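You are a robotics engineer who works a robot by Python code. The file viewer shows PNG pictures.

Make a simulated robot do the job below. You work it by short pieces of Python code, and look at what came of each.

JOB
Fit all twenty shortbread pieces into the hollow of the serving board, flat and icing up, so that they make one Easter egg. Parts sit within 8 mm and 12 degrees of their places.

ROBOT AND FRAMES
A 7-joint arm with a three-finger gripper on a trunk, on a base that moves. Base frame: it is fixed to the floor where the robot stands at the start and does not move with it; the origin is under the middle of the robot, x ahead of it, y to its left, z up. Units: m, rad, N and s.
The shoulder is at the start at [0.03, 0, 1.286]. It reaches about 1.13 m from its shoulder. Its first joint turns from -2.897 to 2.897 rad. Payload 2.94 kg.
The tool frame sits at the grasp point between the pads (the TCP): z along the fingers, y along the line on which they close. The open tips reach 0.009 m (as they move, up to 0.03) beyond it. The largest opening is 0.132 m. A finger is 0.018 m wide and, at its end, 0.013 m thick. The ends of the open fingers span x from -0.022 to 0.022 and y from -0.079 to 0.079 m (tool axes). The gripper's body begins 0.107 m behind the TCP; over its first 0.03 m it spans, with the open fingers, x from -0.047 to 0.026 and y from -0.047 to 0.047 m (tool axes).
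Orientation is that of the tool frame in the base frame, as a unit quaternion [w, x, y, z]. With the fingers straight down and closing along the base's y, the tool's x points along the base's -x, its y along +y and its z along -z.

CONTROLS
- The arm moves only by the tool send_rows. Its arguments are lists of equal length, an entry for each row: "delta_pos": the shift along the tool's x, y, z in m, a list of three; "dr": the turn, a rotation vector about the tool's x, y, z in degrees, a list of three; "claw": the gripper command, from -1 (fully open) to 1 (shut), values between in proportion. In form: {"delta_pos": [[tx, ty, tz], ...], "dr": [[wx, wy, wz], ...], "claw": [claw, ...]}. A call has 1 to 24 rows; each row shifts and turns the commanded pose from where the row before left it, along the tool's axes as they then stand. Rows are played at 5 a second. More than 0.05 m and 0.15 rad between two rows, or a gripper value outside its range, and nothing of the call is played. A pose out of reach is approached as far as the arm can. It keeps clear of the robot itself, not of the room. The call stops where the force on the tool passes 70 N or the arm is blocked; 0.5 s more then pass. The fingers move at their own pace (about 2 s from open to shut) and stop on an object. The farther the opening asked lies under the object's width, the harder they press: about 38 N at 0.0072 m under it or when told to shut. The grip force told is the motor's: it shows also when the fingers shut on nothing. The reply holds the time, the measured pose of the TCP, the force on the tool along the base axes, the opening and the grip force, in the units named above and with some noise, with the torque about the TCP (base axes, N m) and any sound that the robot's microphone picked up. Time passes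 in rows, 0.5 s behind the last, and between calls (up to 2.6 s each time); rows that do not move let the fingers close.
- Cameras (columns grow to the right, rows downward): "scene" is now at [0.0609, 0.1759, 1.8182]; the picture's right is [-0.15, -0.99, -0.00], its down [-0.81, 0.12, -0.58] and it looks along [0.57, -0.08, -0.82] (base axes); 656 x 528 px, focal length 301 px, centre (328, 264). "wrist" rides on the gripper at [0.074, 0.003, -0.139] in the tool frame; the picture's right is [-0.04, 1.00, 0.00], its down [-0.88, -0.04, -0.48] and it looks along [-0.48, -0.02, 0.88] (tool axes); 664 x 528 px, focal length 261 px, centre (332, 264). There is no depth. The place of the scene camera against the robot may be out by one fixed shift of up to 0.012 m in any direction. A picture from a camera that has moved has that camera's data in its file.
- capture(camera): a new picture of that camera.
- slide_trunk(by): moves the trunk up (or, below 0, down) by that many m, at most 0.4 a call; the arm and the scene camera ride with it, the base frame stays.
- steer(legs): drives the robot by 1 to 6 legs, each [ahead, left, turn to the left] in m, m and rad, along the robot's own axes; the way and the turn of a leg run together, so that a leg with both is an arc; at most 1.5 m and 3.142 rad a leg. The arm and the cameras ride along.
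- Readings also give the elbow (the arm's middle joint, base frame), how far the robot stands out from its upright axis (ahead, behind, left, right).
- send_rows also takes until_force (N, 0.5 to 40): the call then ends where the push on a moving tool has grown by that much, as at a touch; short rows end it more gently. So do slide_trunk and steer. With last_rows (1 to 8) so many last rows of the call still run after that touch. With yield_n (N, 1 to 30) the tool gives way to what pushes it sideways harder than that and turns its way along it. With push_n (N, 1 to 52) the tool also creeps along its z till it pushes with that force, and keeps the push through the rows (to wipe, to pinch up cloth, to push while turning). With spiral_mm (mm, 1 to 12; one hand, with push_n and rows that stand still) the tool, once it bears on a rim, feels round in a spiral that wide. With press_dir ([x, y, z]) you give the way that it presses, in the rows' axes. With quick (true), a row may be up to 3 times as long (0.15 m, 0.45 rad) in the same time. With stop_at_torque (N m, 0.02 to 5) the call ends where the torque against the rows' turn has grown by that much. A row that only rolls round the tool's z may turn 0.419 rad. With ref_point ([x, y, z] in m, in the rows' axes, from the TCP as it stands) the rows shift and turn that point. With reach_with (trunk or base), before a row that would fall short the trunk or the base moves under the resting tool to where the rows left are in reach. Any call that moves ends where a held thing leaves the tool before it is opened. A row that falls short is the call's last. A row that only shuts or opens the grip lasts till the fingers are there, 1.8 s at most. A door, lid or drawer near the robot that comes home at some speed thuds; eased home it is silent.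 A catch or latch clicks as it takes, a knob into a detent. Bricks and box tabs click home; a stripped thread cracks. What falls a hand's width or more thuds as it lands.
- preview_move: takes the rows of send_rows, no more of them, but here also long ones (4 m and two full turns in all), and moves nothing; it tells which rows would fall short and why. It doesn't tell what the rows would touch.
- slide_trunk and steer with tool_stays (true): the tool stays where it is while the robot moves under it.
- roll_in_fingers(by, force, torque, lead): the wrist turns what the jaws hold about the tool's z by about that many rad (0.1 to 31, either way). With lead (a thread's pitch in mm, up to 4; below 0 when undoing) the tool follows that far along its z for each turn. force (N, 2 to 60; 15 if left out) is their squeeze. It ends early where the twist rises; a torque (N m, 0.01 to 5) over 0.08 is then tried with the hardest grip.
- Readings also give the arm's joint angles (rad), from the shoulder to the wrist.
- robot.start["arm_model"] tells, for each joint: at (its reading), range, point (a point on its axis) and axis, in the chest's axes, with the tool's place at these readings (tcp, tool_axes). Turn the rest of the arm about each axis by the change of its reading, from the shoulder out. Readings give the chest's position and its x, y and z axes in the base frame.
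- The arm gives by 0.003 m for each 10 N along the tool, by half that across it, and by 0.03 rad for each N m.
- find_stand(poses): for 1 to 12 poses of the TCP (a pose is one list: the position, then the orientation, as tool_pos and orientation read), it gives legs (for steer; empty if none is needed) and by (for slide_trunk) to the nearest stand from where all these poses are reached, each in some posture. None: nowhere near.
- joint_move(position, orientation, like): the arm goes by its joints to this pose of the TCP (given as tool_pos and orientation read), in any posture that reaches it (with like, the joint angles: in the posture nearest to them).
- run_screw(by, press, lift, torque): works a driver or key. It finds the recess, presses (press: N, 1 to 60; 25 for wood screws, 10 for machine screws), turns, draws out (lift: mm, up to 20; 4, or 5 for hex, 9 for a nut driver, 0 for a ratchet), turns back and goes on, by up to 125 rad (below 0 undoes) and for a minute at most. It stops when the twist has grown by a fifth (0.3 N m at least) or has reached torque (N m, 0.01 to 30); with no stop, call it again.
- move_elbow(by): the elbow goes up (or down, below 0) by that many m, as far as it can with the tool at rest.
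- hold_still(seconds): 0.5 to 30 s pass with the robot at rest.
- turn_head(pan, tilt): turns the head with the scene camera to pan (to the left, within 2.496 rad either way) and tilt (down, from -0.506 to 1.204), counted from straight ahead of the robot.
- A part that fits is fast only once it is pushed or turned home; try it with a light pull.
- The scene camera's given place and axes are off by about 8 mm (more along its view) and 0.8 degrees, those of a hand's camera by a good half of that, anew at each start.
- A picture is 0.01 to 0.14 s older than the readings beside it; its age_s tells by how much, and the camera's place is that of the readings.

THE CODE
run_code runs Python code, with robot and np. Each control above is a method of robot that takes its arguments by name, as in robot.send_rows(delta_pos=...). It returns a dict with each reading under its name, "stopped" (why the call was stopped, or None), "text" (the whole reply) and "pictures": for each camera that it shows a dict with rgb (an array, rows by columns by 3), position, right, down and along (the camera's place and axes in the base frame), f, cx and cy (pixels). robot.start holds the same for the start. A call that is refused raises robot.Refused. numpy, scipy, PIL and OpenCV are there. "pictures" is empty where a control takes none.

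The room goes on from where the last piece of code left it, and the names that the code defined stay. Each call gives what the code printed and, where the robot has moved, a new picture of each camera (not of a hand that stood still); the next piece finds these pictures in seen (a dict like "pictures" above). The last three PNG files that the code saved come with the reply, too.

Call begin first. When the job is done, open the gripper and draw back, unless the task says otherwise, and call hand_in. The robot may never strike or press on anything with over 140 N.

Request:
begin()

```text
The code runs in /workdir/runs/start0.
time_s: 0.0
tool_pos: [0.4283, -0.2557, 1.1239]
orientation: [-0.001, -0.001, 1.0, 0.0]
contact_force: [-1.3, 0.5, -0.7]
wrist_torque: [0.05, 0.02, 0.01]
grip_width: 0.1318
gripper_force: 0.1
joint angles: [0.574, 0.086, 0.45, 1.897, 0.002, 0.705, -0.574]
elbow: [0.1719, -0.0909, 1.6779]
trunk travel left (down, up): [-0.35, 0.19]
robot x, y, heading: [-0.0017, -0.0032, -0.002]
stands out: [0.495, 0.27, 0.272, 0.344]
chest position: [0.0048, -0.0009, 1.2856]
chest axes: [[1.0, 0.0, -0.0033], [0.0, 1.0, 0.0008], [0.0033, -0.0008, 1.0]]
head pan, tilt: [-0.147, 0.949]
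at 0 s; pictures: scene, wrist
```

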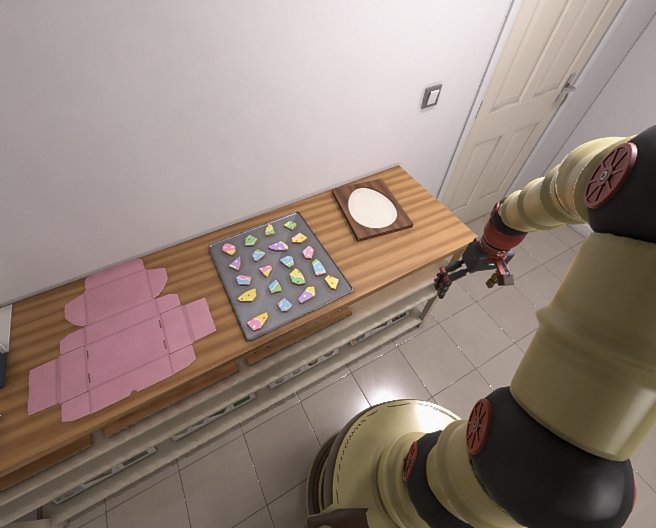

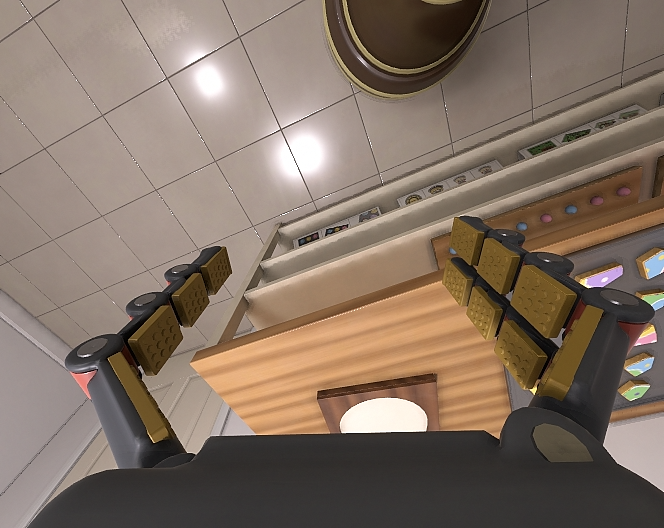

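```python
import json, os
s=robot.start
for k,v in s.items():
    if k=='pictures':
        for c,p in v.items():
            print(c,{kk:(vv if kk!='rgb' else vv.shape) for kk,vv in p.items()})
    else: print(k,v)
from PIL import Image
im=Image.fromarray(s['pictures']['scene']['rgb'])
im.crop((190,160,430,360)).resize((1200,1000),Image.LANCZOS).save('a.png')
print(os.listdir('.'))
print([m for m in dir(robot) if not m.startswith('_')])
```

```text
stopped None
text time_s: 0.0
tool_pos: [0.4283, -0.2557, 1.1239]
orientation: [-0.001, -0.001, 1.0, 0.0]
contact_force: [-1.3, 0.5, -0.7]
wrist_torque: [0.05, 0.02, 0.01]
grip_width: 0.1318
gripper_force: 0.1
joint angles: [0.574, 0.086, 0.45, 1.897, 0.002, 0.705, -0.574]
elbow: [0.1719, -0.0909, 1.6779]
trunk travel left (down, up): [-0.35, 0.19]
robot x, y, heading: [-0.0017, -0.0032, -0.002]
stands out: [0.495, 0.27, 0.272, 0.344]
chest position: [0.0048, -0.0009, 1.2856]
chest axes: [[1.0, 0.0, -0.0033], [0.0, 1.0, 0.0008], [0.0033, -0.0008, 1.0]]
head pan, tilt: [-0.147, 0.949]
time_s 0.0
tool_pos [0.4283, -0.2557, 1.1239]
orientation [-0.001, -0.001, 1.0, 0.0]
contact_force [-1.3, 0.5, -0.7]
wrist_torque [0.05, 0.02, 0.01]
grip_width 0.1318
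gripper_force 0.1
joint angles [0.574, 0.086, 0.45, 1.897, 0.002, 0.705, -0.574]
elbow [0.1719, -0.0909, 1.6779]
trunk travel left (down, up) [-0.35, 0.19]
robot x, y, heading [-0.0017, -0.0032, -0.002]
stands out [0.495, 0.27, 0.272, 0.344]
chest position [0.0048, -0.0009, 1.2856]
chest axes [[1.0, 0.0, -0.0033], [0.0, 1.0, 0.0008], [0.0033, -0.0008, 1.0]]
head pan, tilt [-0.147, 0.949]
scene {'position': array([0.0609, 0.1759, 1.8182]), 'right': array([-1.457e-01, -9.893e-01, -4.000e-04]), 'down': array([-0.8067,  0.119 , -0.5789]), 'along': array([ 0.5727, -0.0841, -0.8154]), 'f': 301.1, 'cx': 328.0, 'cy': 264.0, 'age_s': 0.028, 'rgb': (528, 656, 3)}
wrist {'position': array([ 0.3544, -0.2526,  1.2625]), 'right': array([4.350e-02, 9.991e-01, 9.000e-04]), 'down': array([ 0.8792, -0.0387,  0.4748]), 'along': array([ 0.4744, -0.0199, -0.88  ]), 'f': 261.3, 'cx': 332.0, 'cy': 264.0, 'age_s': 0.038, 'rgb': (528, 664, 3)}
arm_model {'at': [0.57352, 0.0857, 0.45047, 1.89805, 0.00192, 0.70564, -0.57509], 'range': [[-2.86234, 2.86234], [-1.46608, 2.05949], [-0.45379, 1.65806], [0.03491, 2.56563], [-2.86234, 2.86234], [-2.00713, 2.00713], [-3.00197, 3.00197]], 'point': [[0.0263, 0.0009, -0.1768], [0.0257, 0.0011, 0.0012], [0.0411, -0.0091, 0.224], [0.1664, -0.0903, 0.3955], [0.2653, -0.1541, 0.3225], [0.4193, -0.2533, 0.1098], [0.4197, -0.2533, 0.0398]], 'axis': [[0.0033, -0.0008, -1.0], [0.5426, 0.84, 0.0011], [0.5426, 0.84, 0.0011], [0.5426, 0.84, 0.0011], [0.5485, -0.3533, -0.7579], [0.5438, 0.8392, 0.0023], [0.0056, -0.0009, -1.0]], 'slides': [False, False, False, False, False, False, False], 'tcp': [0.4208, -0.2535, -0.1582], 'tool_axes': [[-1.0, -0.0001, -0.0056], [-0.0001, 1.0, -0.0009], [0.0056, -0.0009, -1.0]]}
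['now.json', '.link', '.new', 'a.png', '.mark', '.shown', 'printed.txt', 'pics']
['Refused', 'start']
at 0 s; pictures: a.png
```

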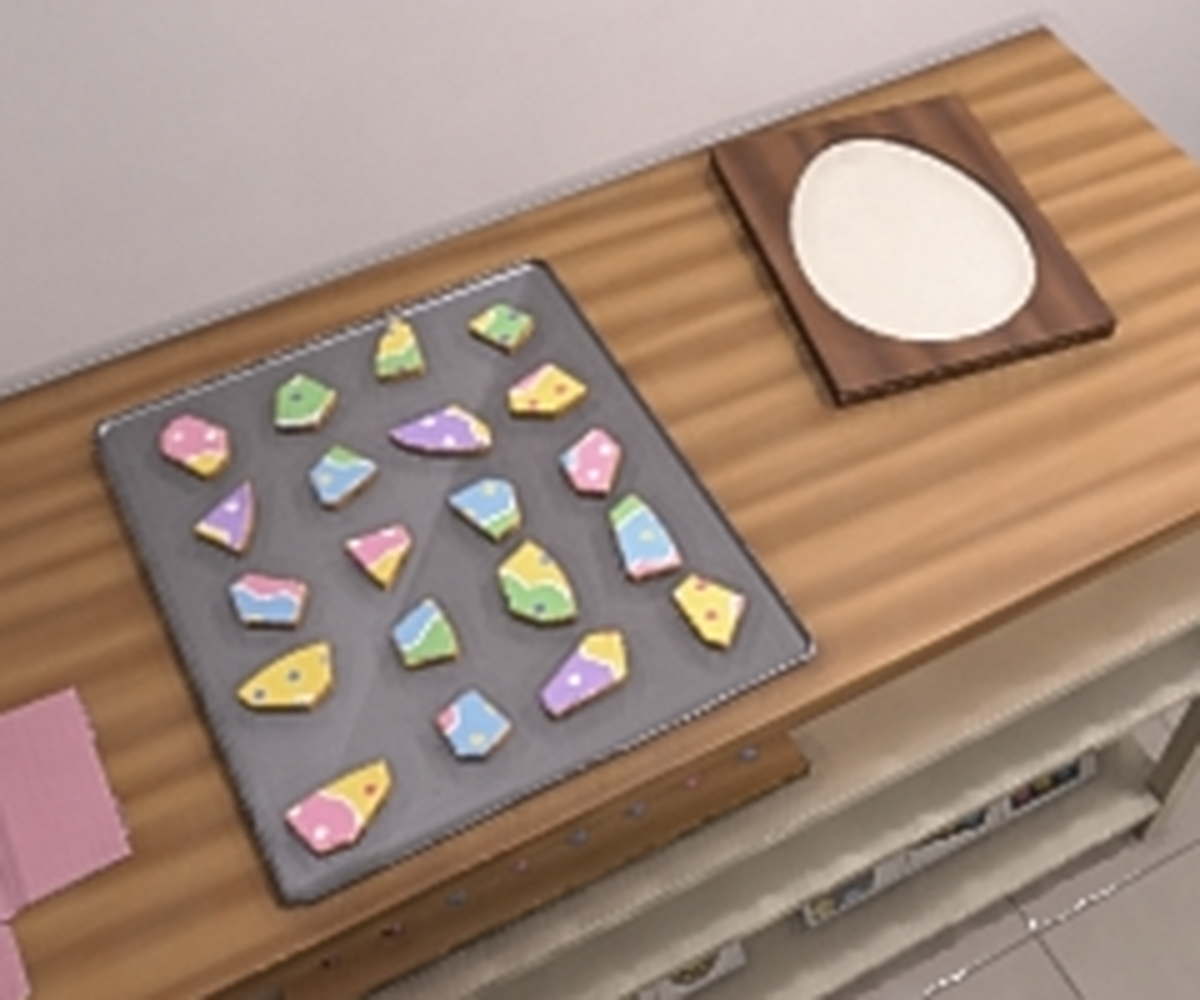

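```python
import cv2
from scipy.spatial.transform import Rotation as Rot
def ray(p,u,v):
    d=np.array(p['along'])+np.array(p['right'])*(u-p['cx'])/p['f']+np.array(p['down'])*(v-p['cy'])/p['f']
    return np.array(p['position']),d/np.linalg.norm(d)
def tri(obs):
    A=np.zeros((3,3));b=np.zeros(3)
    for p,u,v in obs:
        o,d=ray(p,u,v);M=np.eye(3)-np.outer(d,d);A+=M;b+=M@o
    X=np.linalg.solve(A,b)
    return X,[np.linalg.norm(np.cross(X-ray(p,u,v)[0],ray(p,u,v)[1])) for p,u,v in obs]
def onz(p,u,v,z):
    o,d=ray(p,u,v);return o+d*(z-o[2])/d[2]
def proj(p,X):
    X=np.asarray(X)-p['position'];z=X@p['along']
    return np.stack([p['cx']+p['f']*(X@p['right'])/z,p['cy']+p['f']*(X@p['down'])/z],-1)
S=s['pictures']['scene'];W=s['pictures']['wrist']
print(tri([(S,412.6,224.4),(W,317,391)]))
print(tri([(S,357.6,239),(W,436,374)]))
print(tri([(S,477,236),(W,190,352)]))
for n,(u,v) in dict(t1=(209,245),t2=(298,212),t3=(353,290),t4=(247,341),b1=(332,190),b2=(382,179),b3=(412.6,224),b4=(357.6,239),tc=(477,236),tc2=(399,165),e=(0,490)).items():
    print(n,onz(S,u,v,0.85))
```

```text
(array([ 0.87033028, -0.30508498,  0.88538986]), [np.float64(0.004684070418673751), np.float64(0.004684070418673925)])
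(array([ 0.81806421, -0.05617855,  0.8933654 ]), [np.float64(0.0029411471123682083), np.float64(0.0029411471123681056)])
(array([ 0.83784235, -0.61942711,  0.79292219]), [np.float64(0.006649384178876725), np.float64(0.006649384178876435)])
t1 [0.90784421 0.54812906 0.85      ]
t2 [1.04419024 0.16766764 0.85      ]
t3 [0.61014937 0.00141255 0.85      ]
t4 [0.46854751 0.38944016 0.85      ]
b1 [ 1.16702617 -0.00603505  0.85      ]
b2 [ 1.21062454 -0.26230648  0.85      ]
b3 [ 0.89843769 -0.31943164  0.85      ]
b4 [ 0.84991546 -0.065382    0.85      ]
tc [ 0.79250699 -0.5672812   0.85      ]
tc2 [ 1.305436   -0.37623269  0.85      ]
e [0.15847573 1.01502477 0.85      ]
at 0 s; pictures: none, as the robot has not moved
```

```python
TH=np.deg2rad(21.5)
N=np.array([np.cos(TH),np.sin(TH),0]);T=np.array([-np.sin(TH),np.cos(TH),0])
def nt(X): return np.array([X@N,X@T,X[2]])
for n,(u,v) in dict(t1=(209,245),t2=(298,212),t3=(353,290),t4=(247,341),b1=(332,190),b2=(382,179),b3=(412.6,224),b4=(357.6,239),tc=(477,236),tc2=(399,165),e=(0,490),e2=(250,352),p1=(229,249),p2=(290,225),eg=(363,188)).items():
    print(n,nt(onz(S,u,v,0.87)).round(3))
def Rdown(yaw):
    return Rot.from_euler('z',yaw).as_matrix()@np.diag([-1.,1,-1])
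def quat(R):
    q=Rot.from_matrix(R).as_quat();return [q[3],q[0],q[1],q[2]]
def qR(q): return Rot.from_quat([q[1],q[2],q[3],q[0]]).as_matrix()
poses=[]
for (u,v) in [(229,249),(290,225),(363,188),(257,322),(385,224)]:
    X=onz(S,u,v,0.88)
    poses.append(list(X)+quat(Rdown(TH)))
    poses.append(list(X+[0,0,0.1])+quat(Rdown(TH+1.5)))
r=robot.find_stand(poses=poses);print(r['text'])
m=s['arm_model'];P=np.array(m['point'])
print(np.linalg.norm(np.diff(P,axis=0),axis=1))
```

```text
t1 [1.026 0.177 0.87 ]
t2 [ 1.014 -0.219  0.87 ]
t3 [ 0.559 -0.215  0.87 ]
t4 [0.569 0.19  0.87 ]
b1 [ 1.064 -0.421  0.87 ]
b2 [ 1.011 -0.671  0.87 ]
b3 [ 0.707 -0.611  0.87 ]
b4 [ 0.753 -0.362  0.87 ]
tc [ 0.521 -0.798  0.87 ]
tc2 [ 1.057 -0.808  0.87 ]
e [0.511 0.871 0.87 ]
e2 [0.53  0.195 0.87 ]
p1 [0.966 0.113 0.87 ]
p2 [ 0.962 -0.155  0.87 ]
eg [ 1.003 -0.555  0.87 ]
legs: [[0.3, -0.075, 0.0]]
by: 0.0
[0.17800112 0.2235644  0.22738905 0.13849422 0.28070969 0.07000114]
at 0 s; pictures: scene, wrist
```

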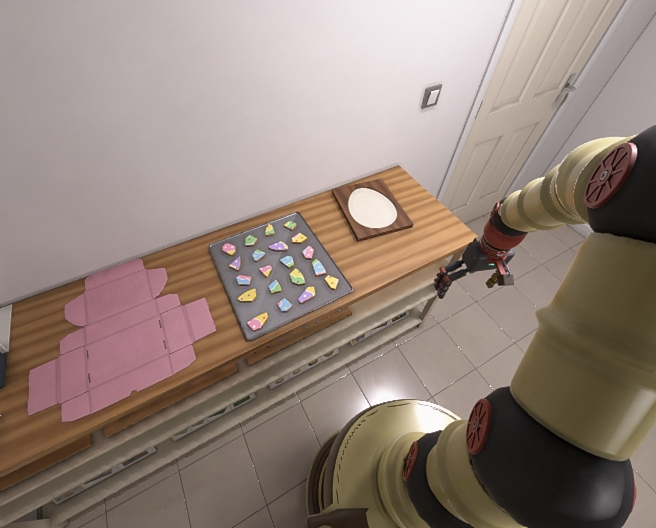

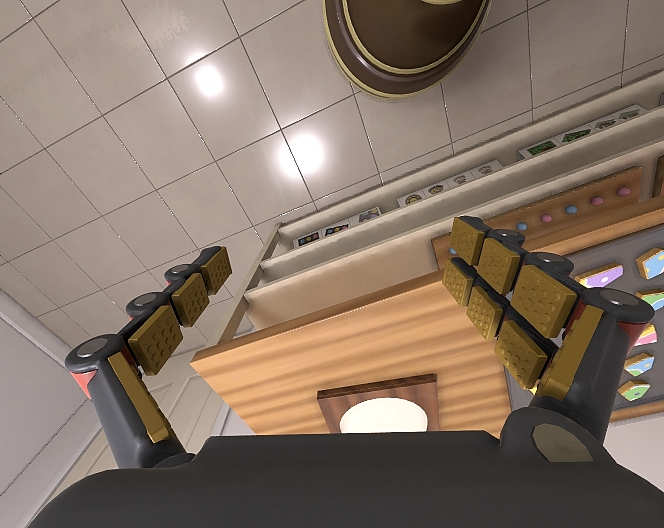

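```python
r=robot.steer(legs=[[0,0,float(TH)],[0,-0.22,0],[0.17,0,0]]);print(r['text'])
r=robot.turn_head(pan=-0.15,tilt=0.95);print(r['text'])
```

```text
time_s: 4.7
tool_pos: [0.7316, -0.2384, 1.1243]
orientation: [0.0, -0.183, 0.983, 0.0]
contact_force: [0.3, -0.1, 0.1]
wrist_torque: [0.02, 0.02, -0.01]
grip_width: 0.1318
gripper_force: 0.0
joint angles: [0.576, 0.082, 0.45, 1.901, 0.003, 0.705, -0.578]
elbow: [0.4343, -0.1755, 1.6818]
trunk travel left (down, up): [-0.35, 0.19]
robot x, y, heading: [0.247, -0.1527, 0.367]
stands out: [0.492, 0.277, 0.272, 0.344]
chest position: [0.2463, -0.1528, 1.2851]
chest axes: [[0.9335, 0.3586, -0.0026], [-0.3586, 0.9335, 0.0008], [0.0027, 0.0001, 1.0]]
head pan, tilt: [-0.147, 0.949]
time_s: 5.7
tool_pos: [0.7338, -0.2393, 1.1222]
orientation: [-0.001, -0.183, 0.983, 0.0]
contact_force: [-0.2, -0.4, -0.5]
wrist_torque: [0.01, 0.04, 0.01]
grip_width: 0.1318
gripper_force: 0.1
joint angles: [0.574, 0.086, 0.45, 1.899, 0.002, 0.707, -0.576]
elbow: [0.4349, -0.1786, 1.6808]
trunk travel left (down, up): [-0.35, 0.19]
robot x, y, heading: [0.2466, -0.1528, 0.367]
stands out: [0.495, 0.277, 0.272, 0.344]
chest position: [0.2473, -0.1525, 1.2854]
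chest axes: [[0.9335, 0.3585, -0.0034], [-0.3585, 0.9335, 0.0009], [0.0035, 0.0004, 1.0]]
head pan, tilt: [-0.15, 0.949]
at 6 s; pictures: scene, wrist
```

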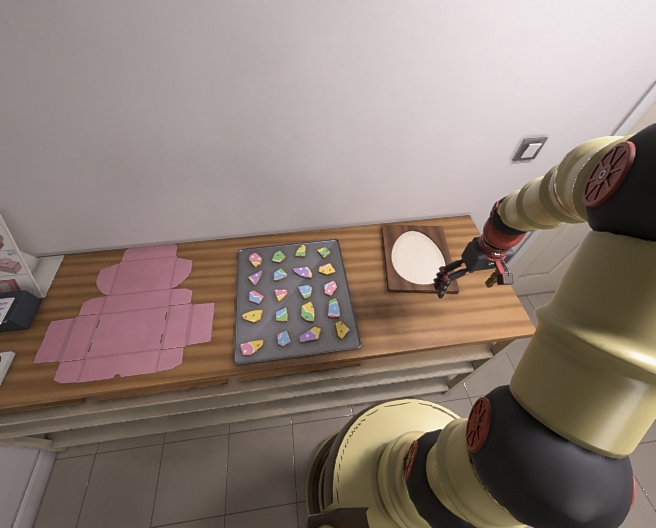

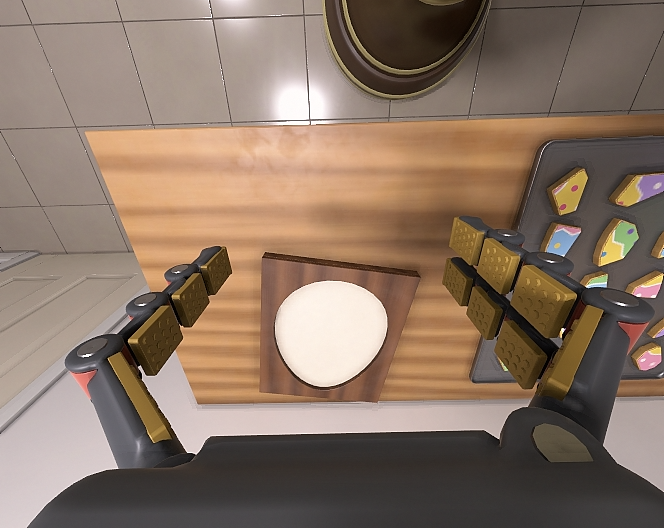

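```python
r=robot.steer(legs=[[0.04,0,0]]);print(r['text'])
ST={'r':r,'claw':-1.0}
def cur():
    r=ST['r'];return np.array(r['tool_pos'],float),qR(r['orientation'])
def rows_to(p0,R0,p1,R1,step=0.03,astep=0.12,nmin=1,rv=None):
    if rv is None: rv=Rot.from_matrix(R0.T@R1).as_rotvec()
    n=int(max(nmin,np.ceil(np.linalg.norm(p1-p0)/step),np.ceil(np.linalg.norm(rv)/astep)))
    dp=[];dr=[]
    for i in range(n):
        Ri=R0@Rot.from_rotvec(rv*i/n).as_matrix()
        dp.append((Ri.T@(p1-p0)/n).tolist());dr.append(np.rad2deg(rv/n).tolist())
    return dp,dr
def goto(p1,R1=None,claw=None,step=0.03,astep=0.12,hold=0,rv=None,**kw):
    p0,R0=cur()
    if R1 is None:R1=R0
    if claw is not None: ST['claw']=float(claw)
    dp,dr=rows_to(p0,R0,np.array(p1,float),R1,step,astep,rv=rv)
    dp+=[[0,0,0]]*hold;dr+=[[0,0,0]]*hold
    for i in range(0,len(dp),24):
        r=robot.send_rows(delta_pos=dp[i:i+24],dr=dr[i:i+24],claw=[ST['claw']]*len(dp[i:i+24]),**kw)
        ST['r']=r
        if r['stopped']:
            print('STOPPED',r['stopped']);break
    return r
def prev(p1,R1):
    p0,R0=cur()
    dp,dr=rows_to(p0,R0,np.array(p1,float),R1,0.08,0.3)
    return robot.preview_move(delta_pos=dp,dr=dr,claw=[ST['claw']]*len(dp))['text']
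def B(n,t,z): return n*N+t*T+np.array([0,0,z])
RC=np.stack([W['right'],W['down'],W['along']],1); R0=qR(s['orientation'])
RC=R0.T@RC; PC=R0.T@(W['position']-np.array(s['tool_pos']))
print(RC,PC)
def Rtilt(yaw,tilt): return Rdown(yaw)@Rot.from_euler('y',tilt).as_matrix()
def campose(c,yaw,tilt):
    R=Rtilt(yaw,tilt);return c-R@PC,R
p,R=campose(B(0.78,0,1.2),TH,np.deg2rad(28))
print(nt(p),R@RC[:,2]);print(prev(p,R))
```

```text
time_s: 6.8
tool_pos: [0.7656, -0.225, 1.1246]
orientation: [0.002, -0.182, 0.983, 0.001]
contact_force: [-0.3, 0.6, -0.4]
wrist_torque: [0.02, -0.05, 0.01]
grip_width: 0.1318
gripper_force: 0.1
joint angles: [0.578, 0.079, 0.45, 1.904, 0.003, 0.705, -0.581]
elbow: [0.471, -0.1599, 1.6807]
trunk travel left (down, up): [-0.35, 0.19]
robot x, y, heading: [0.2821, -0.1372, 0.365]
stands out: [0.488, 0.291, 0.272, 0.344]
chest position: [0.2818, -0.138, 1.2853]
chest axes: [[0.9335, 0.3585, -0.0008], [-0.3585, 0.9335, 0.0006], [0.001, -0.0003, 1.0]]
head pan, tilt: [-0.15, 0.949]
[[-4.54962220e-02 -8.78169485e-01 -4.76118299e-01]
 [ 9.99011004e-01 -4.04573695e-02 -2.08505183e-02]
 [-9.88996222e-04 -4.76557369e-01  8.79049482e-01]] [ 0.0741707   0.00324807 -0.13845193]
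[ 0.7804896  -0.00324807  1.04293317] [ 0.01480481 -0.01657808 -0.99967863]
every row is in reach
at 7 s; pictures: scene, wrist
```

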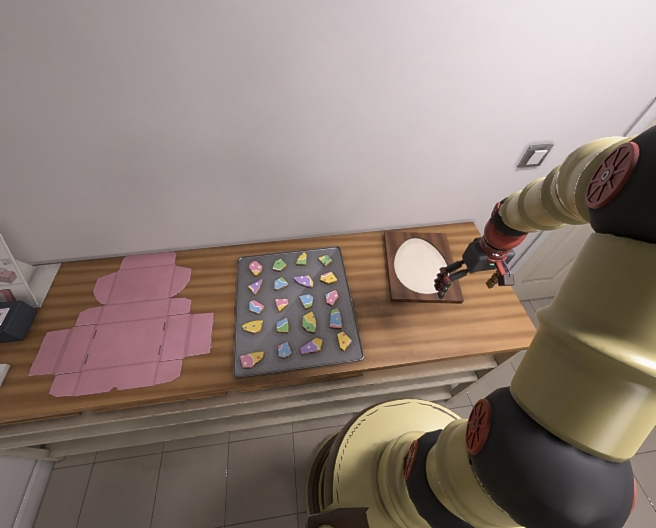

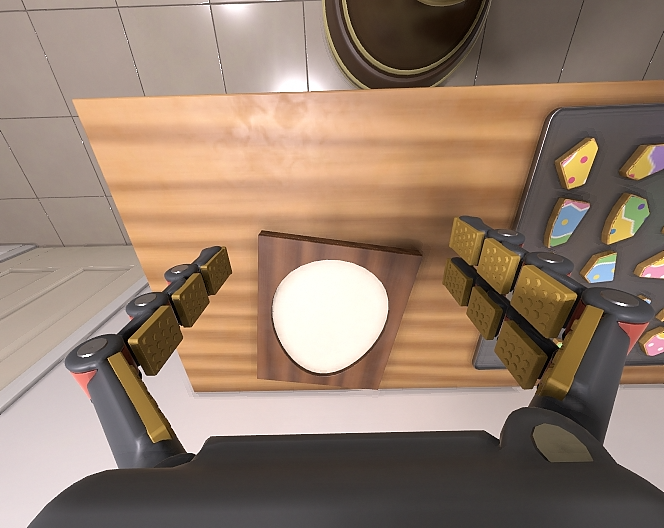

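```python
ST['r']=r
PICS={}
def cap(name=None,cam='wrist',settle=0.0):
    if settle: ST['r']=robot.hold_still(seconds=settle)
    r=robot.capture(camera=cam)
    p=dict(r['pictures'][cam])
    for k in ('tool_pos','orientation','grip_width','joint angles','chest position','chest axes','robot x, y, heading'):
        if k in r: p[k]=r[k]
    if 'tool_pos' in r: ST['r']=r
    if name: PICS[name]=p
    return p
p,R=campose(B(0.78,0,1.2),TH,np.deg2rad(28))
p0,R0=cur()
r=goto(np.array([p[0],p[1],1.1]),R);r=goto(p,R,hold=2)
print(r['text'])
c=cap('tray0');print({k:v for k,v in c.items() if k!='rgb'})
Image.fromarray(c['rgb']).resize((1328,1056),Image.LANCZOS).save('a.png')
```

```text
time_s: 12.6
tool_pos: [0.7321, 0.2799, 1.0461]
orientation: [-0.238, -0.184, 0.952, -0.046]
contact_force: [-0.1, -0.1, -0.1]
mean force: [0.19, 0.39, -0.54]
wrist_torque: [0.02, -0.02, -0.02]
grip_width: 0.1318
gripper_force: 0.2
joint angles: [-0.332, 0.73, 0.307, 1.258, 0.154, 1.312, 0.243]
elbow: [0.587, 0.1048, 1.5301]
joints allow a turn about the tool's z of: [2.618, -3.142]
trunk travel left (down, up): [-0.35, 0.19]
robot x, y, heading: [0.282, -0.1373, 0.365]
stands out: [0.758, 0.291, 0.319, 0.27]
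chest position: [0.285, -0.1331, 1.2848]
chest axes: [[0.9335, 0.3585, -0.0054], [-0.3585, 0.9335, -0.0027], [0.004, 0.0044, 1.0]]
head pan, tilt: [-0.15, 0.949]
{'position': array([0.7304, 0.2832, 1.2028]), 'right': array([-0.3366,  0.9415, -0.0199]), 'down': array([0.9416, 0.3367, 0.0044]), 'along': array([ 0.0109, -0.0171, -0.9998]), 'f': 261.3, 'cx': 332.0, 'cy': 264.0, 'age_s': 0.025}
at 13 s; pictures: scene, wrist, a.png
```

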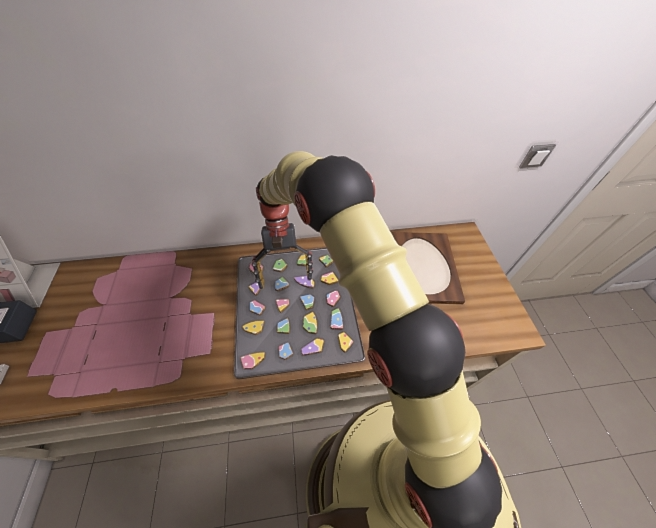

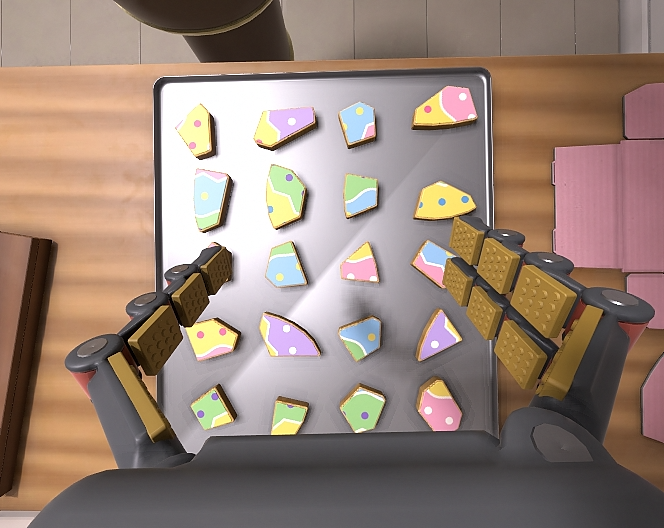

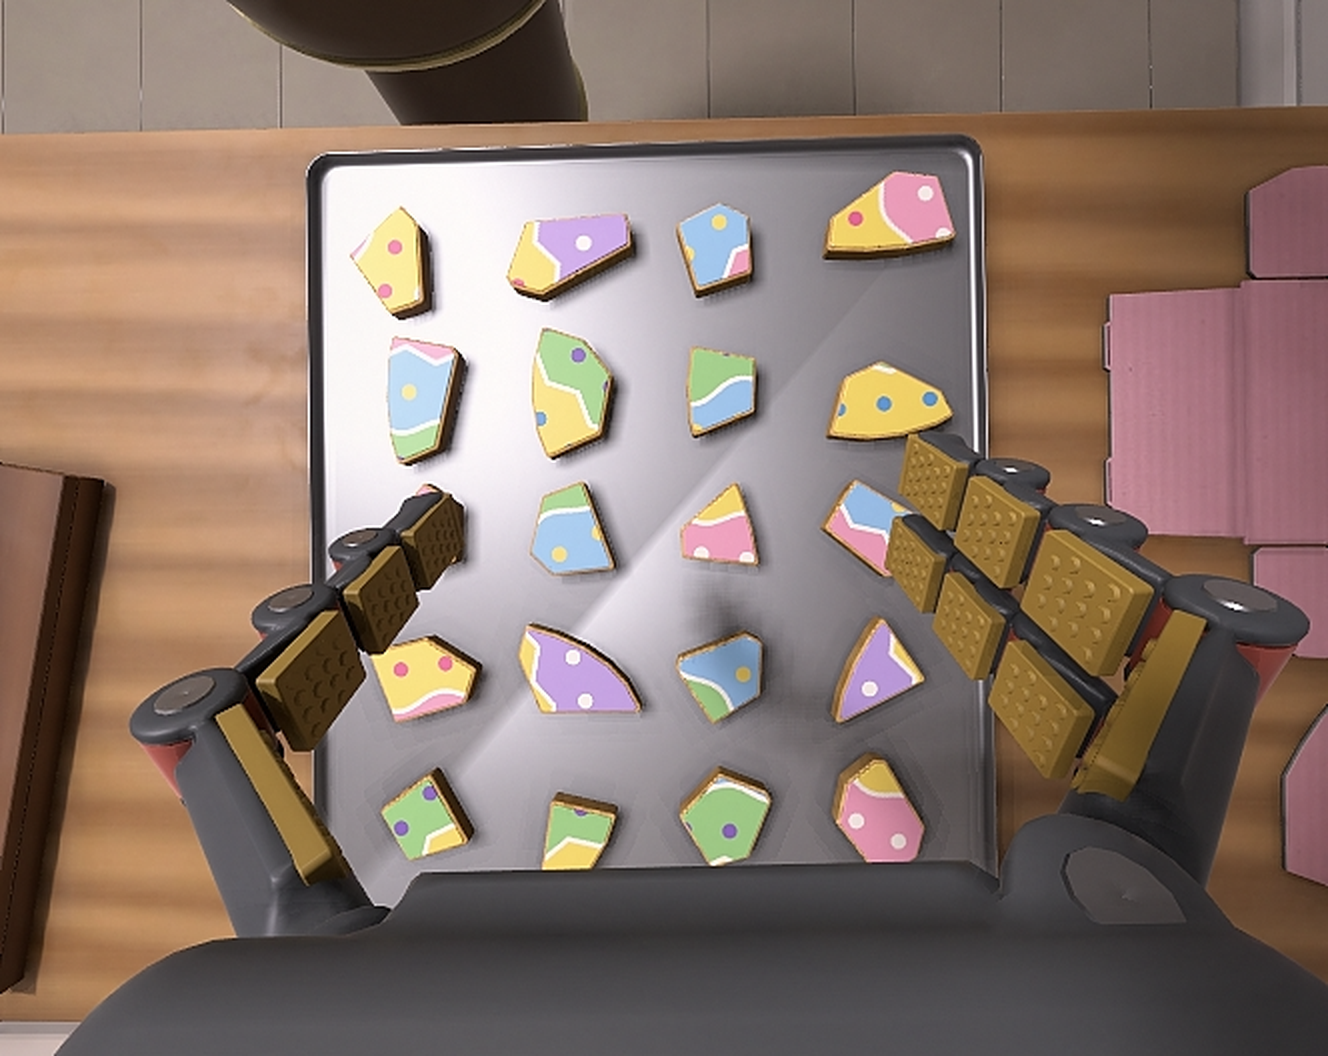

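```python
def view(name,n,t,z,yaw,tilt):
    p,R=campose(B(n,t,z),TH+np.deg2rad(yaw),np.deg2rad(tilt))
    tx=prev(p,R)
    if 'every row' not in tx: print(name,tx);return
    r=goto(p,R,hold=3)
    c=cap(name);c['tool_pos']=r['tool_pos'];c['orientation']=r['orientation'];c['q']=r['joint angles']
    print(name,(np.array(r['tool_pos'])-p).round(4),np.rad2deg(Rot.from_matrix(R.T@qR(r['orientation'])).as_rotvec()).round(2),r['joint angles'],r['chest position'])
PICS['tray0']['tool_pos']=r['tool_pos'];PICS['tray0']['orientation']=r['orientation']
view('tray1',0.72,-0.09,1.13,0,28)
view('tray2',0.72,0.07,1.13,0,28)
view('tray3',0.90,0.07,1.13,0,20)
view('tray4',0.90,-0.09,1.13,0,20)
def mont(names,fn='a.png',cols=2):
    ims=[PICS[n]['rgb'] for n in names if n in PICS]
    while len(ims)%cols: ims.append(ims[0]*0)
    Image.fromarray(np.vstack([np.hstack(ims[i:i+cols]) for i in range(0,len(ims),cols)])).save(fn)
mont(['tray1','tray2','tray4','tray3'])
```

```text
tray1 [ 0.0007  0.0021 -0.0009] [-0.11  0.27  0.2 ] [-0.234, 0.646, 0.445, 1.456, 0.124, 1.075, 0.141] [0.2863, -0.1343, 1.2854]
tray2 [-0.001   0.0008  0.0003] [ 0.07 -0.17  0.26] [-0.469, 0.745, 0.391, 1.314, 0.23, 1.138, 0.318] [0.2849, -0.1312, 1.2842]
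tray3 [-0.0004  0.0008  0.0028] [-0.12  0.12 -0.41] [-0.375, 1.194, 0.122, 0.723, 0.126, 1.426, 0.321] [0.2858, -0.1333, 1.2858]
tray4 [-0.0009 -0.0002 -0.0033] [-0.15 -0.32  0.29] [-0.185, 1.011, 0.241, 0.941, 0.063, 1.283, 0.154] [0.2876, -0.134, 1.2854]
at 21 s; pictures: scene, wrist, a.png
```

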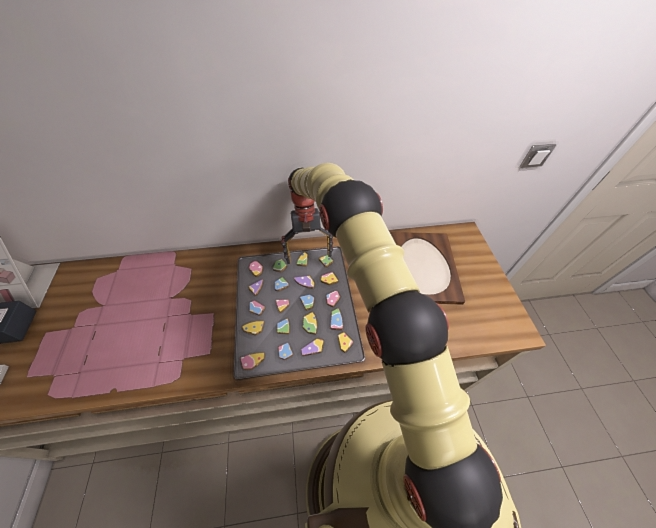

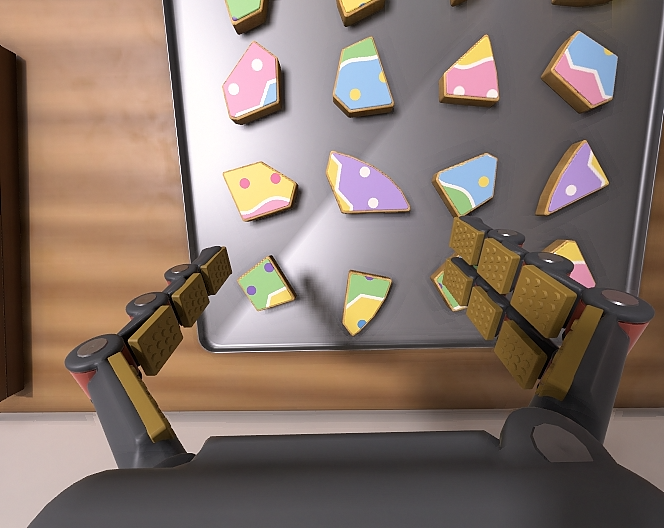

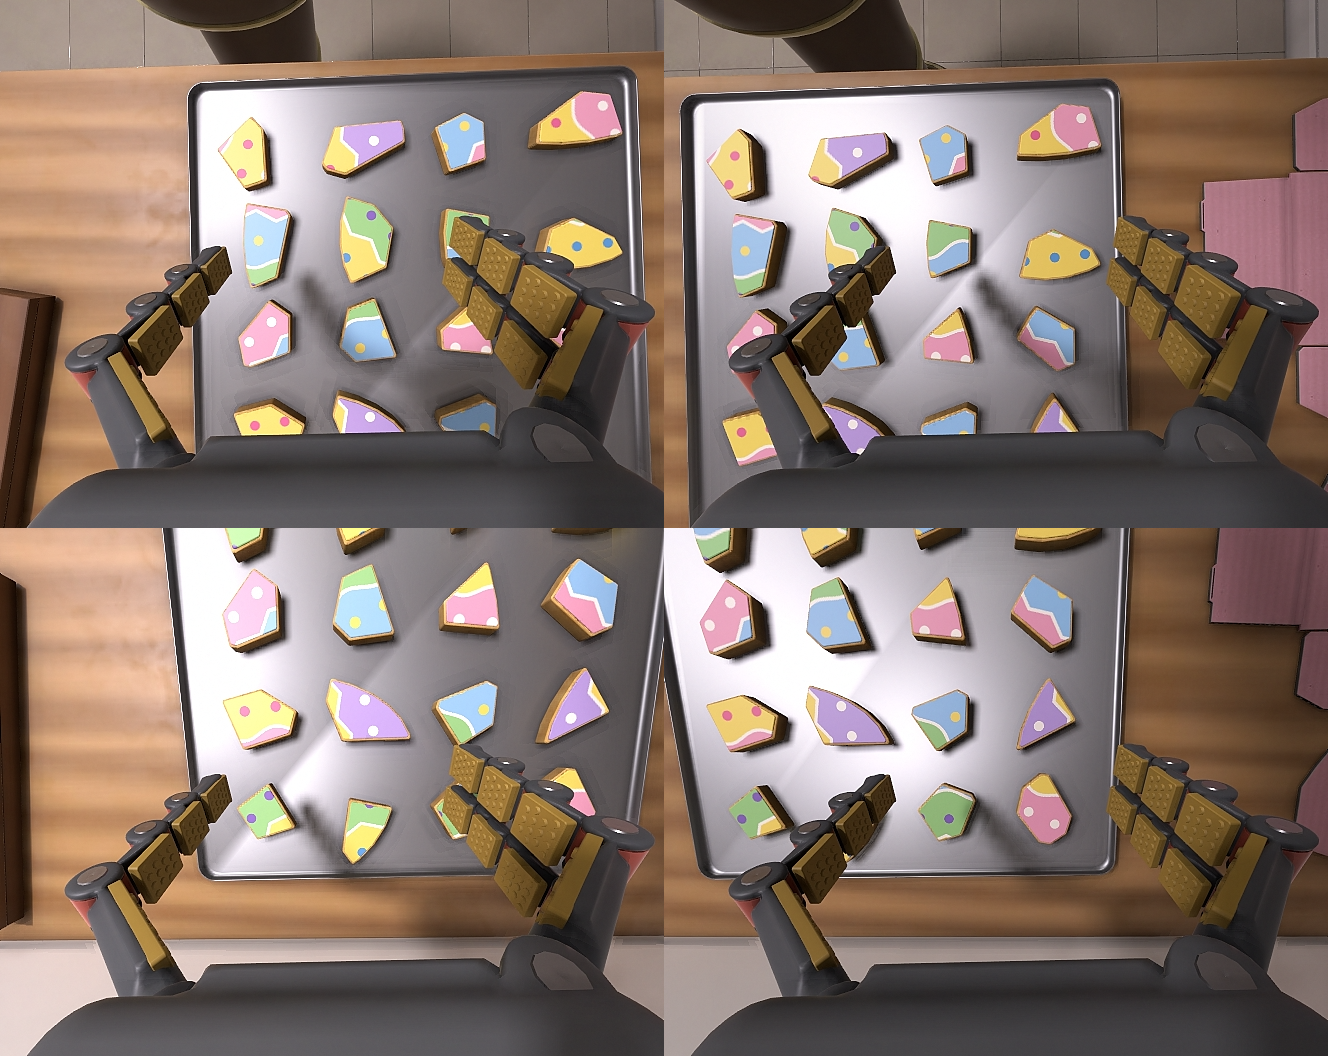

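```python
view('tray5',0.80,0.0,1.15,0,0)
view('tray6',0.80,-0.02,1.14,60,10)
view('tray7',0.80,0.05,1.14,110,25)
view('tray8',0.85,0.0,1.14,150,0)
view('tray9',0.70,0.0,1.16,40,0)
view('tray10',0.80,0.06,1.14,-50,0)
view('tray11',0.80,-0.05,1.14,-95,25)
view('tray12',0.85,0.0,1.14,-140,10)
mont(['tray5','tray6','tray7','tray8']);mont(['tray9','tray10','tray11','tray12'],'b.png')
for k,c in PICS.items():
    R=qR(c['orientation']);print(k,(R.T@(c['position']-c['tool_pos'])).round(4),np.rad2deg(Rot.from_matrix(RC.T@R.T@np.stack([c['right'],c['down'],c['along']],1)).as_rotvec()).round(2))
```

```text
tray5 [-0.0028 -0.0001  0.0007] [ 0.    0.   -0.06] [-0.358, 0.613, 0.422, 1.319, -0.002, 0.78, 0.347] [0.2862, -0.1327, 1.2855]
tray6 [ 0.0021  0.     -0.0011] [ 0.21  0.32 -0.1 ] [-0.454, 0.674, 0.41, 1.293, -0.134, 0.909, -0.515] [0.2856, -0.132, 1.2851]
tray7 [0.0008 0.0009 0.0025] [ 0.1  -0.45 -0.28] [-0.658, 0.654, 0.447, 1.356, -0.539, 0.887, -0.883] [0.2841, -0.1323, 1.2852]
tray8 [-0.0012 -0.0008 -0.001 ] [-0.11  0.12  0.33] [-0.471, 0.525, 0.424, 1.538, -0.003, 0.648, -2.147] [0.2853, -0.1331, 1.2848]
tray9 [-0.002  -0.0008  0.0006] [ 0.1   0.06 -0.09] [-0.499, 0.456, 0.449, 1.593, -0.003, 0.641, -0.204] [0.2836, -0.1337, 1.2906]
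tray10 [ 0.0018 -0.0002 -0.0008] [ 0.11 -0.03 -0.26] [-0.374, 0.602, 0.405, 1.407, -0.002, 0.723, 1.236] [0.2858, -0.1336, 1.2853]
tray11 [-0.0003  0.0006  0.0007] [-0.06  0.25  0.15] [-0.117, 0.428, 0.6, 1.606, 0.857, 0.586, 1.026] [0.2852, -0.1342, 1.2842]
tray12 [-0.0001 -0.0006  0.    ] [-0.32 -0.04 -0.  ] [-0.321, 0.548, 0.295, 1.77, 0.173, 0.363, 2.601] [0.2848, -0.1337, 1.2842]
tray0 [ 0.074   0.0037 -0.1381] [ 0.16  0.04 -0.12]
tray1 [ 0.0733  0.0025 -0.1387] [ 0.07  0.06 -0.09]
tray2 [ 0.0755  0.0034 -0.1381] [ 0.05  0.15 -0.19]
tray3 [ 0.0732  0.0022 -0.1394] [-0.02  0.02 -0.17]
tray4 [ 0.0744  0.0023 -0.1393] [ 0.21 -0.12 -0.3 ]
tray5 [ 0.0757  0.0036 -0.1396] [ 0.11 -0.1  -0.2 ]
tray6 [ 0.0736  0.0029 -0.1399] [ 0.16 -0.1  -0.18]
tray7 [ 0.0736  0.0051 -0.1389] [0.18 0.03 0.1 ]
tray8 [ 0.0739  0.0037 -0.1396] [ 0.19  0.01 -0.2 ]
tray9 [ 0.0732  0.0018 -0.1387] [ 0.2  -0.04 -0.1 ]
tray10 [ 0.0748  0.0029 -0.1394] [-0.06 -0.06 -0.15]
tray11 [ 0.0739  0.0036 -0.1383] [-0.08  0.    0.  ]
tray12 [ 0.0738  0.0031 -0.1405] [ 0.13 -0.05 -0.19]
at 41 s; pictures: scene, wrist, a.png, b.png
```

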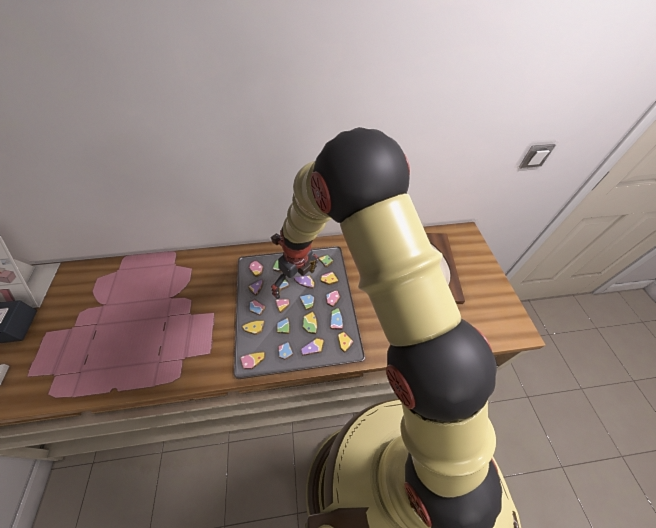

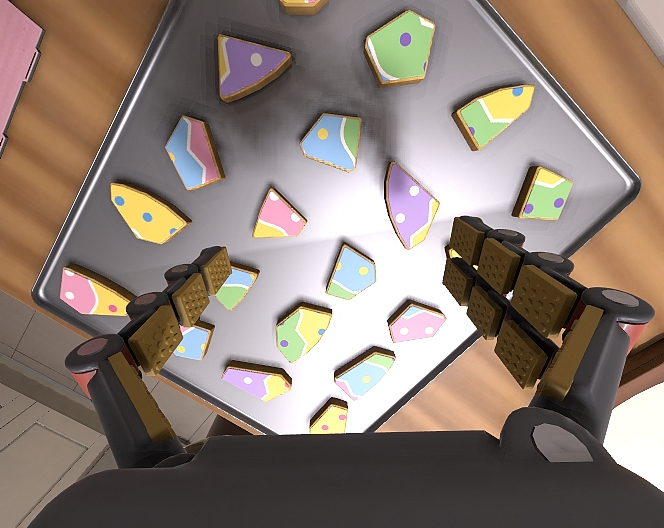

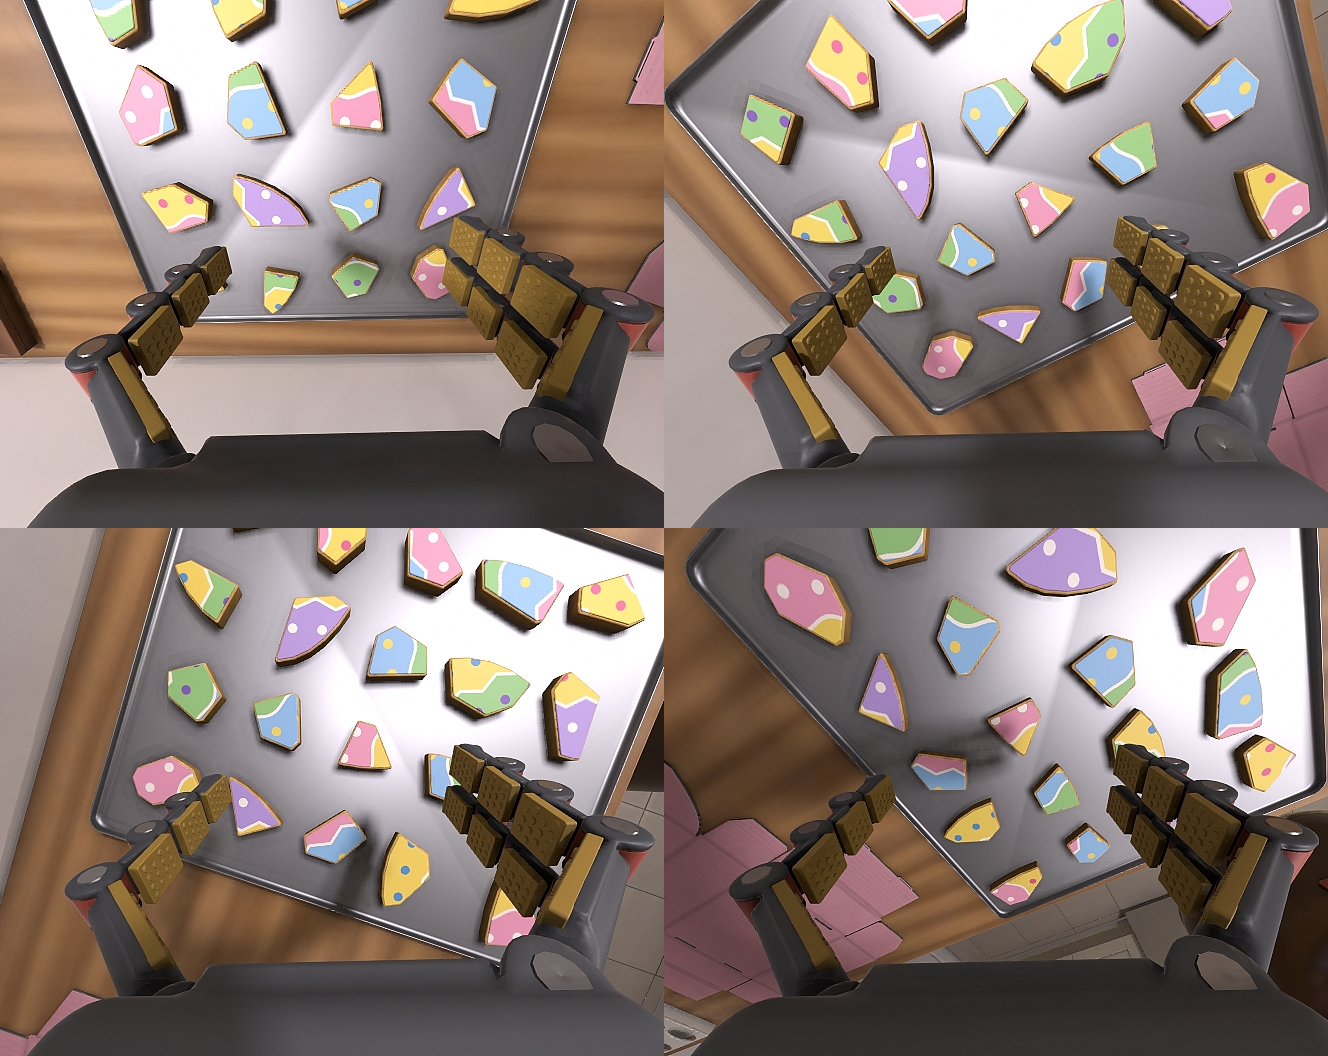

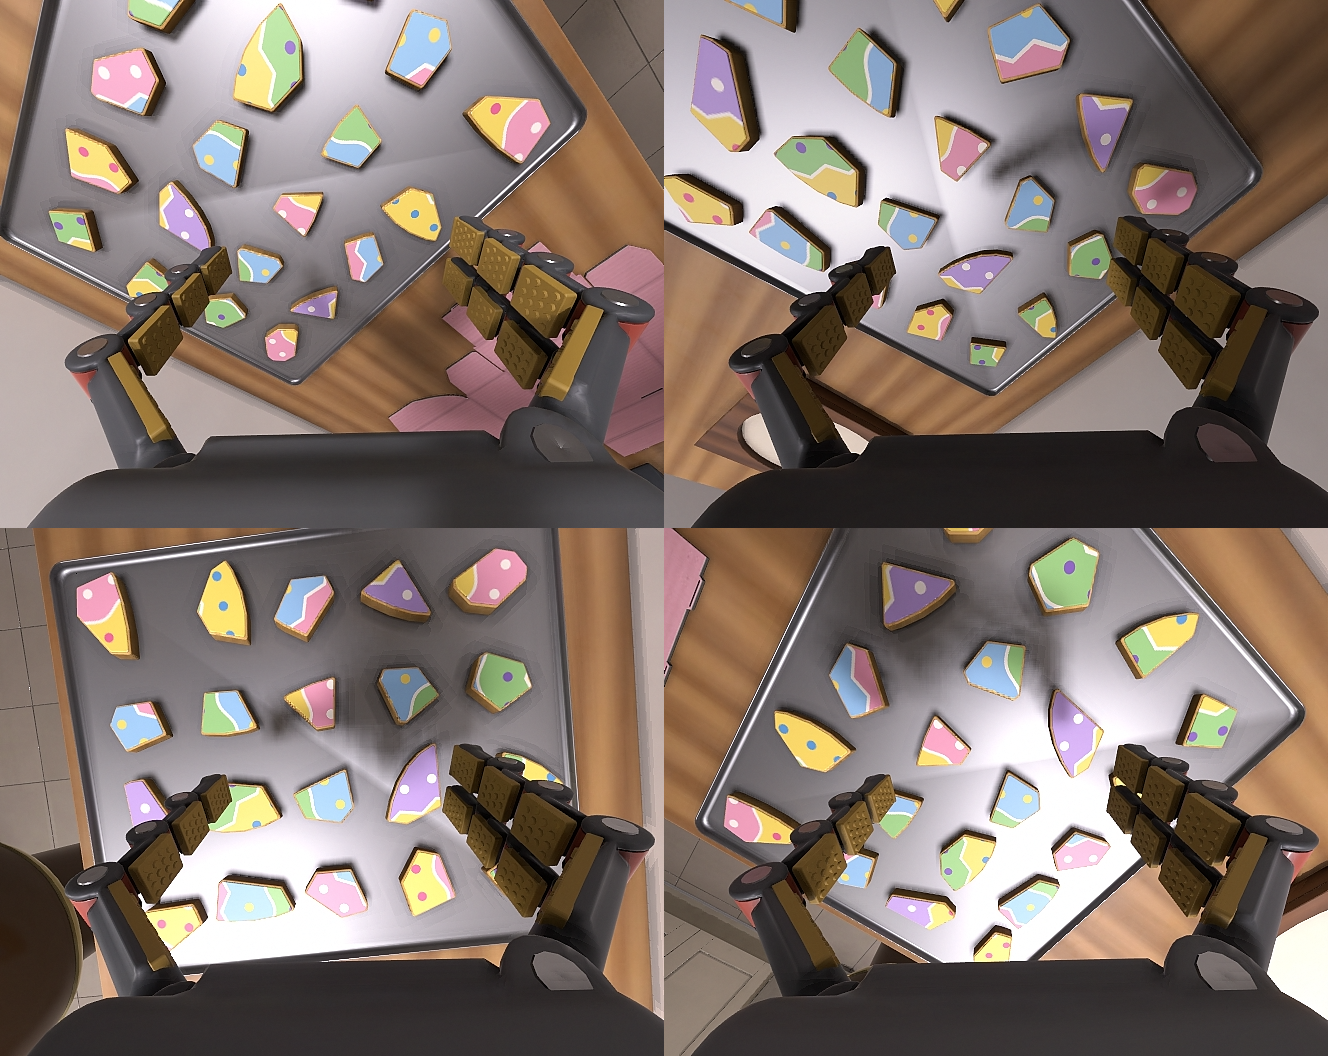

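```python
view('mid',0.78,-0.25,1.2,-40,0)
view('bd0',0.87,-0.52,1.17,0,24)
view('bd1',0.78,-0.52,1.13,0,0)
view('bd2',0.86,-0.43,1.13,-90,5)
view('bd3',0.80,-0.58,1.13,45,5)
view('bd4',0.88,-0.58,1.13,100,10)
view('bd5',0.95,-0.55,1.13,140,5)
mont(['bd0','bd1','bd2','bd3']);mont(['bd4','bd5'],'b.png')
```

```text
mid [-0.0021  0.0005 -0.0011] [ 0.11 -0.02  0.03] [0.106, 0.489, 0.272, 1.669, 0.0, 0.709, 0.585] [0.2857, -0.1349, 1.2858]
bd0 [ 0.0029  0.0007 -0.0015] [-0.21 -0.19  0.14] [0.363, 1.112, 0.054, 0.932, -0.145, 1.429, -0.321] [0.2882, -0.1382, 1.2851]
bd1 [-0.0005  0.0004  0.0002] [ 0.07  0.25 -0.18] [0.435, 0.737, 0.262, 1.393, -0.003, 0.745, -0.445] [0.2867, -0.1379, 1.2844]
bd2 [ 0.0006 -0.001   0.0015] [-0.08  0.18  0.12] [0.428, 0.738, 0.274, 1.389, 0.12, 0.777, 1.049] [0.2865, -0.1377, 1.2844]
bd3 [-0.0006  0.0001 -0.0006] [-0.15 -0.17  0.  ] [0.429, 0.756, 0.291, 1.344, -0.112, 0.777, -1.141] [0.2871, -0.1367, 1.2913]
bd4 [0.0008 0.0005 0.0006] [ 0.24  0.26 -0.2 ] [0.377, 0.738, 0.311, 1.377, -0.253, 0.628, -1.934] [0.2869, -0.1365, 1.2913]
bd5 [-0.0003  0.0001 -0.0004] [-0.1   0.12  0.16] [0.375, 0.787, 0.265, 1.319, -0.045, 0.681, -2.791] [0.2871, -0.1364, 1.2913]
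at 63 s; pictures: scene, wrist, a.png, b.png
```

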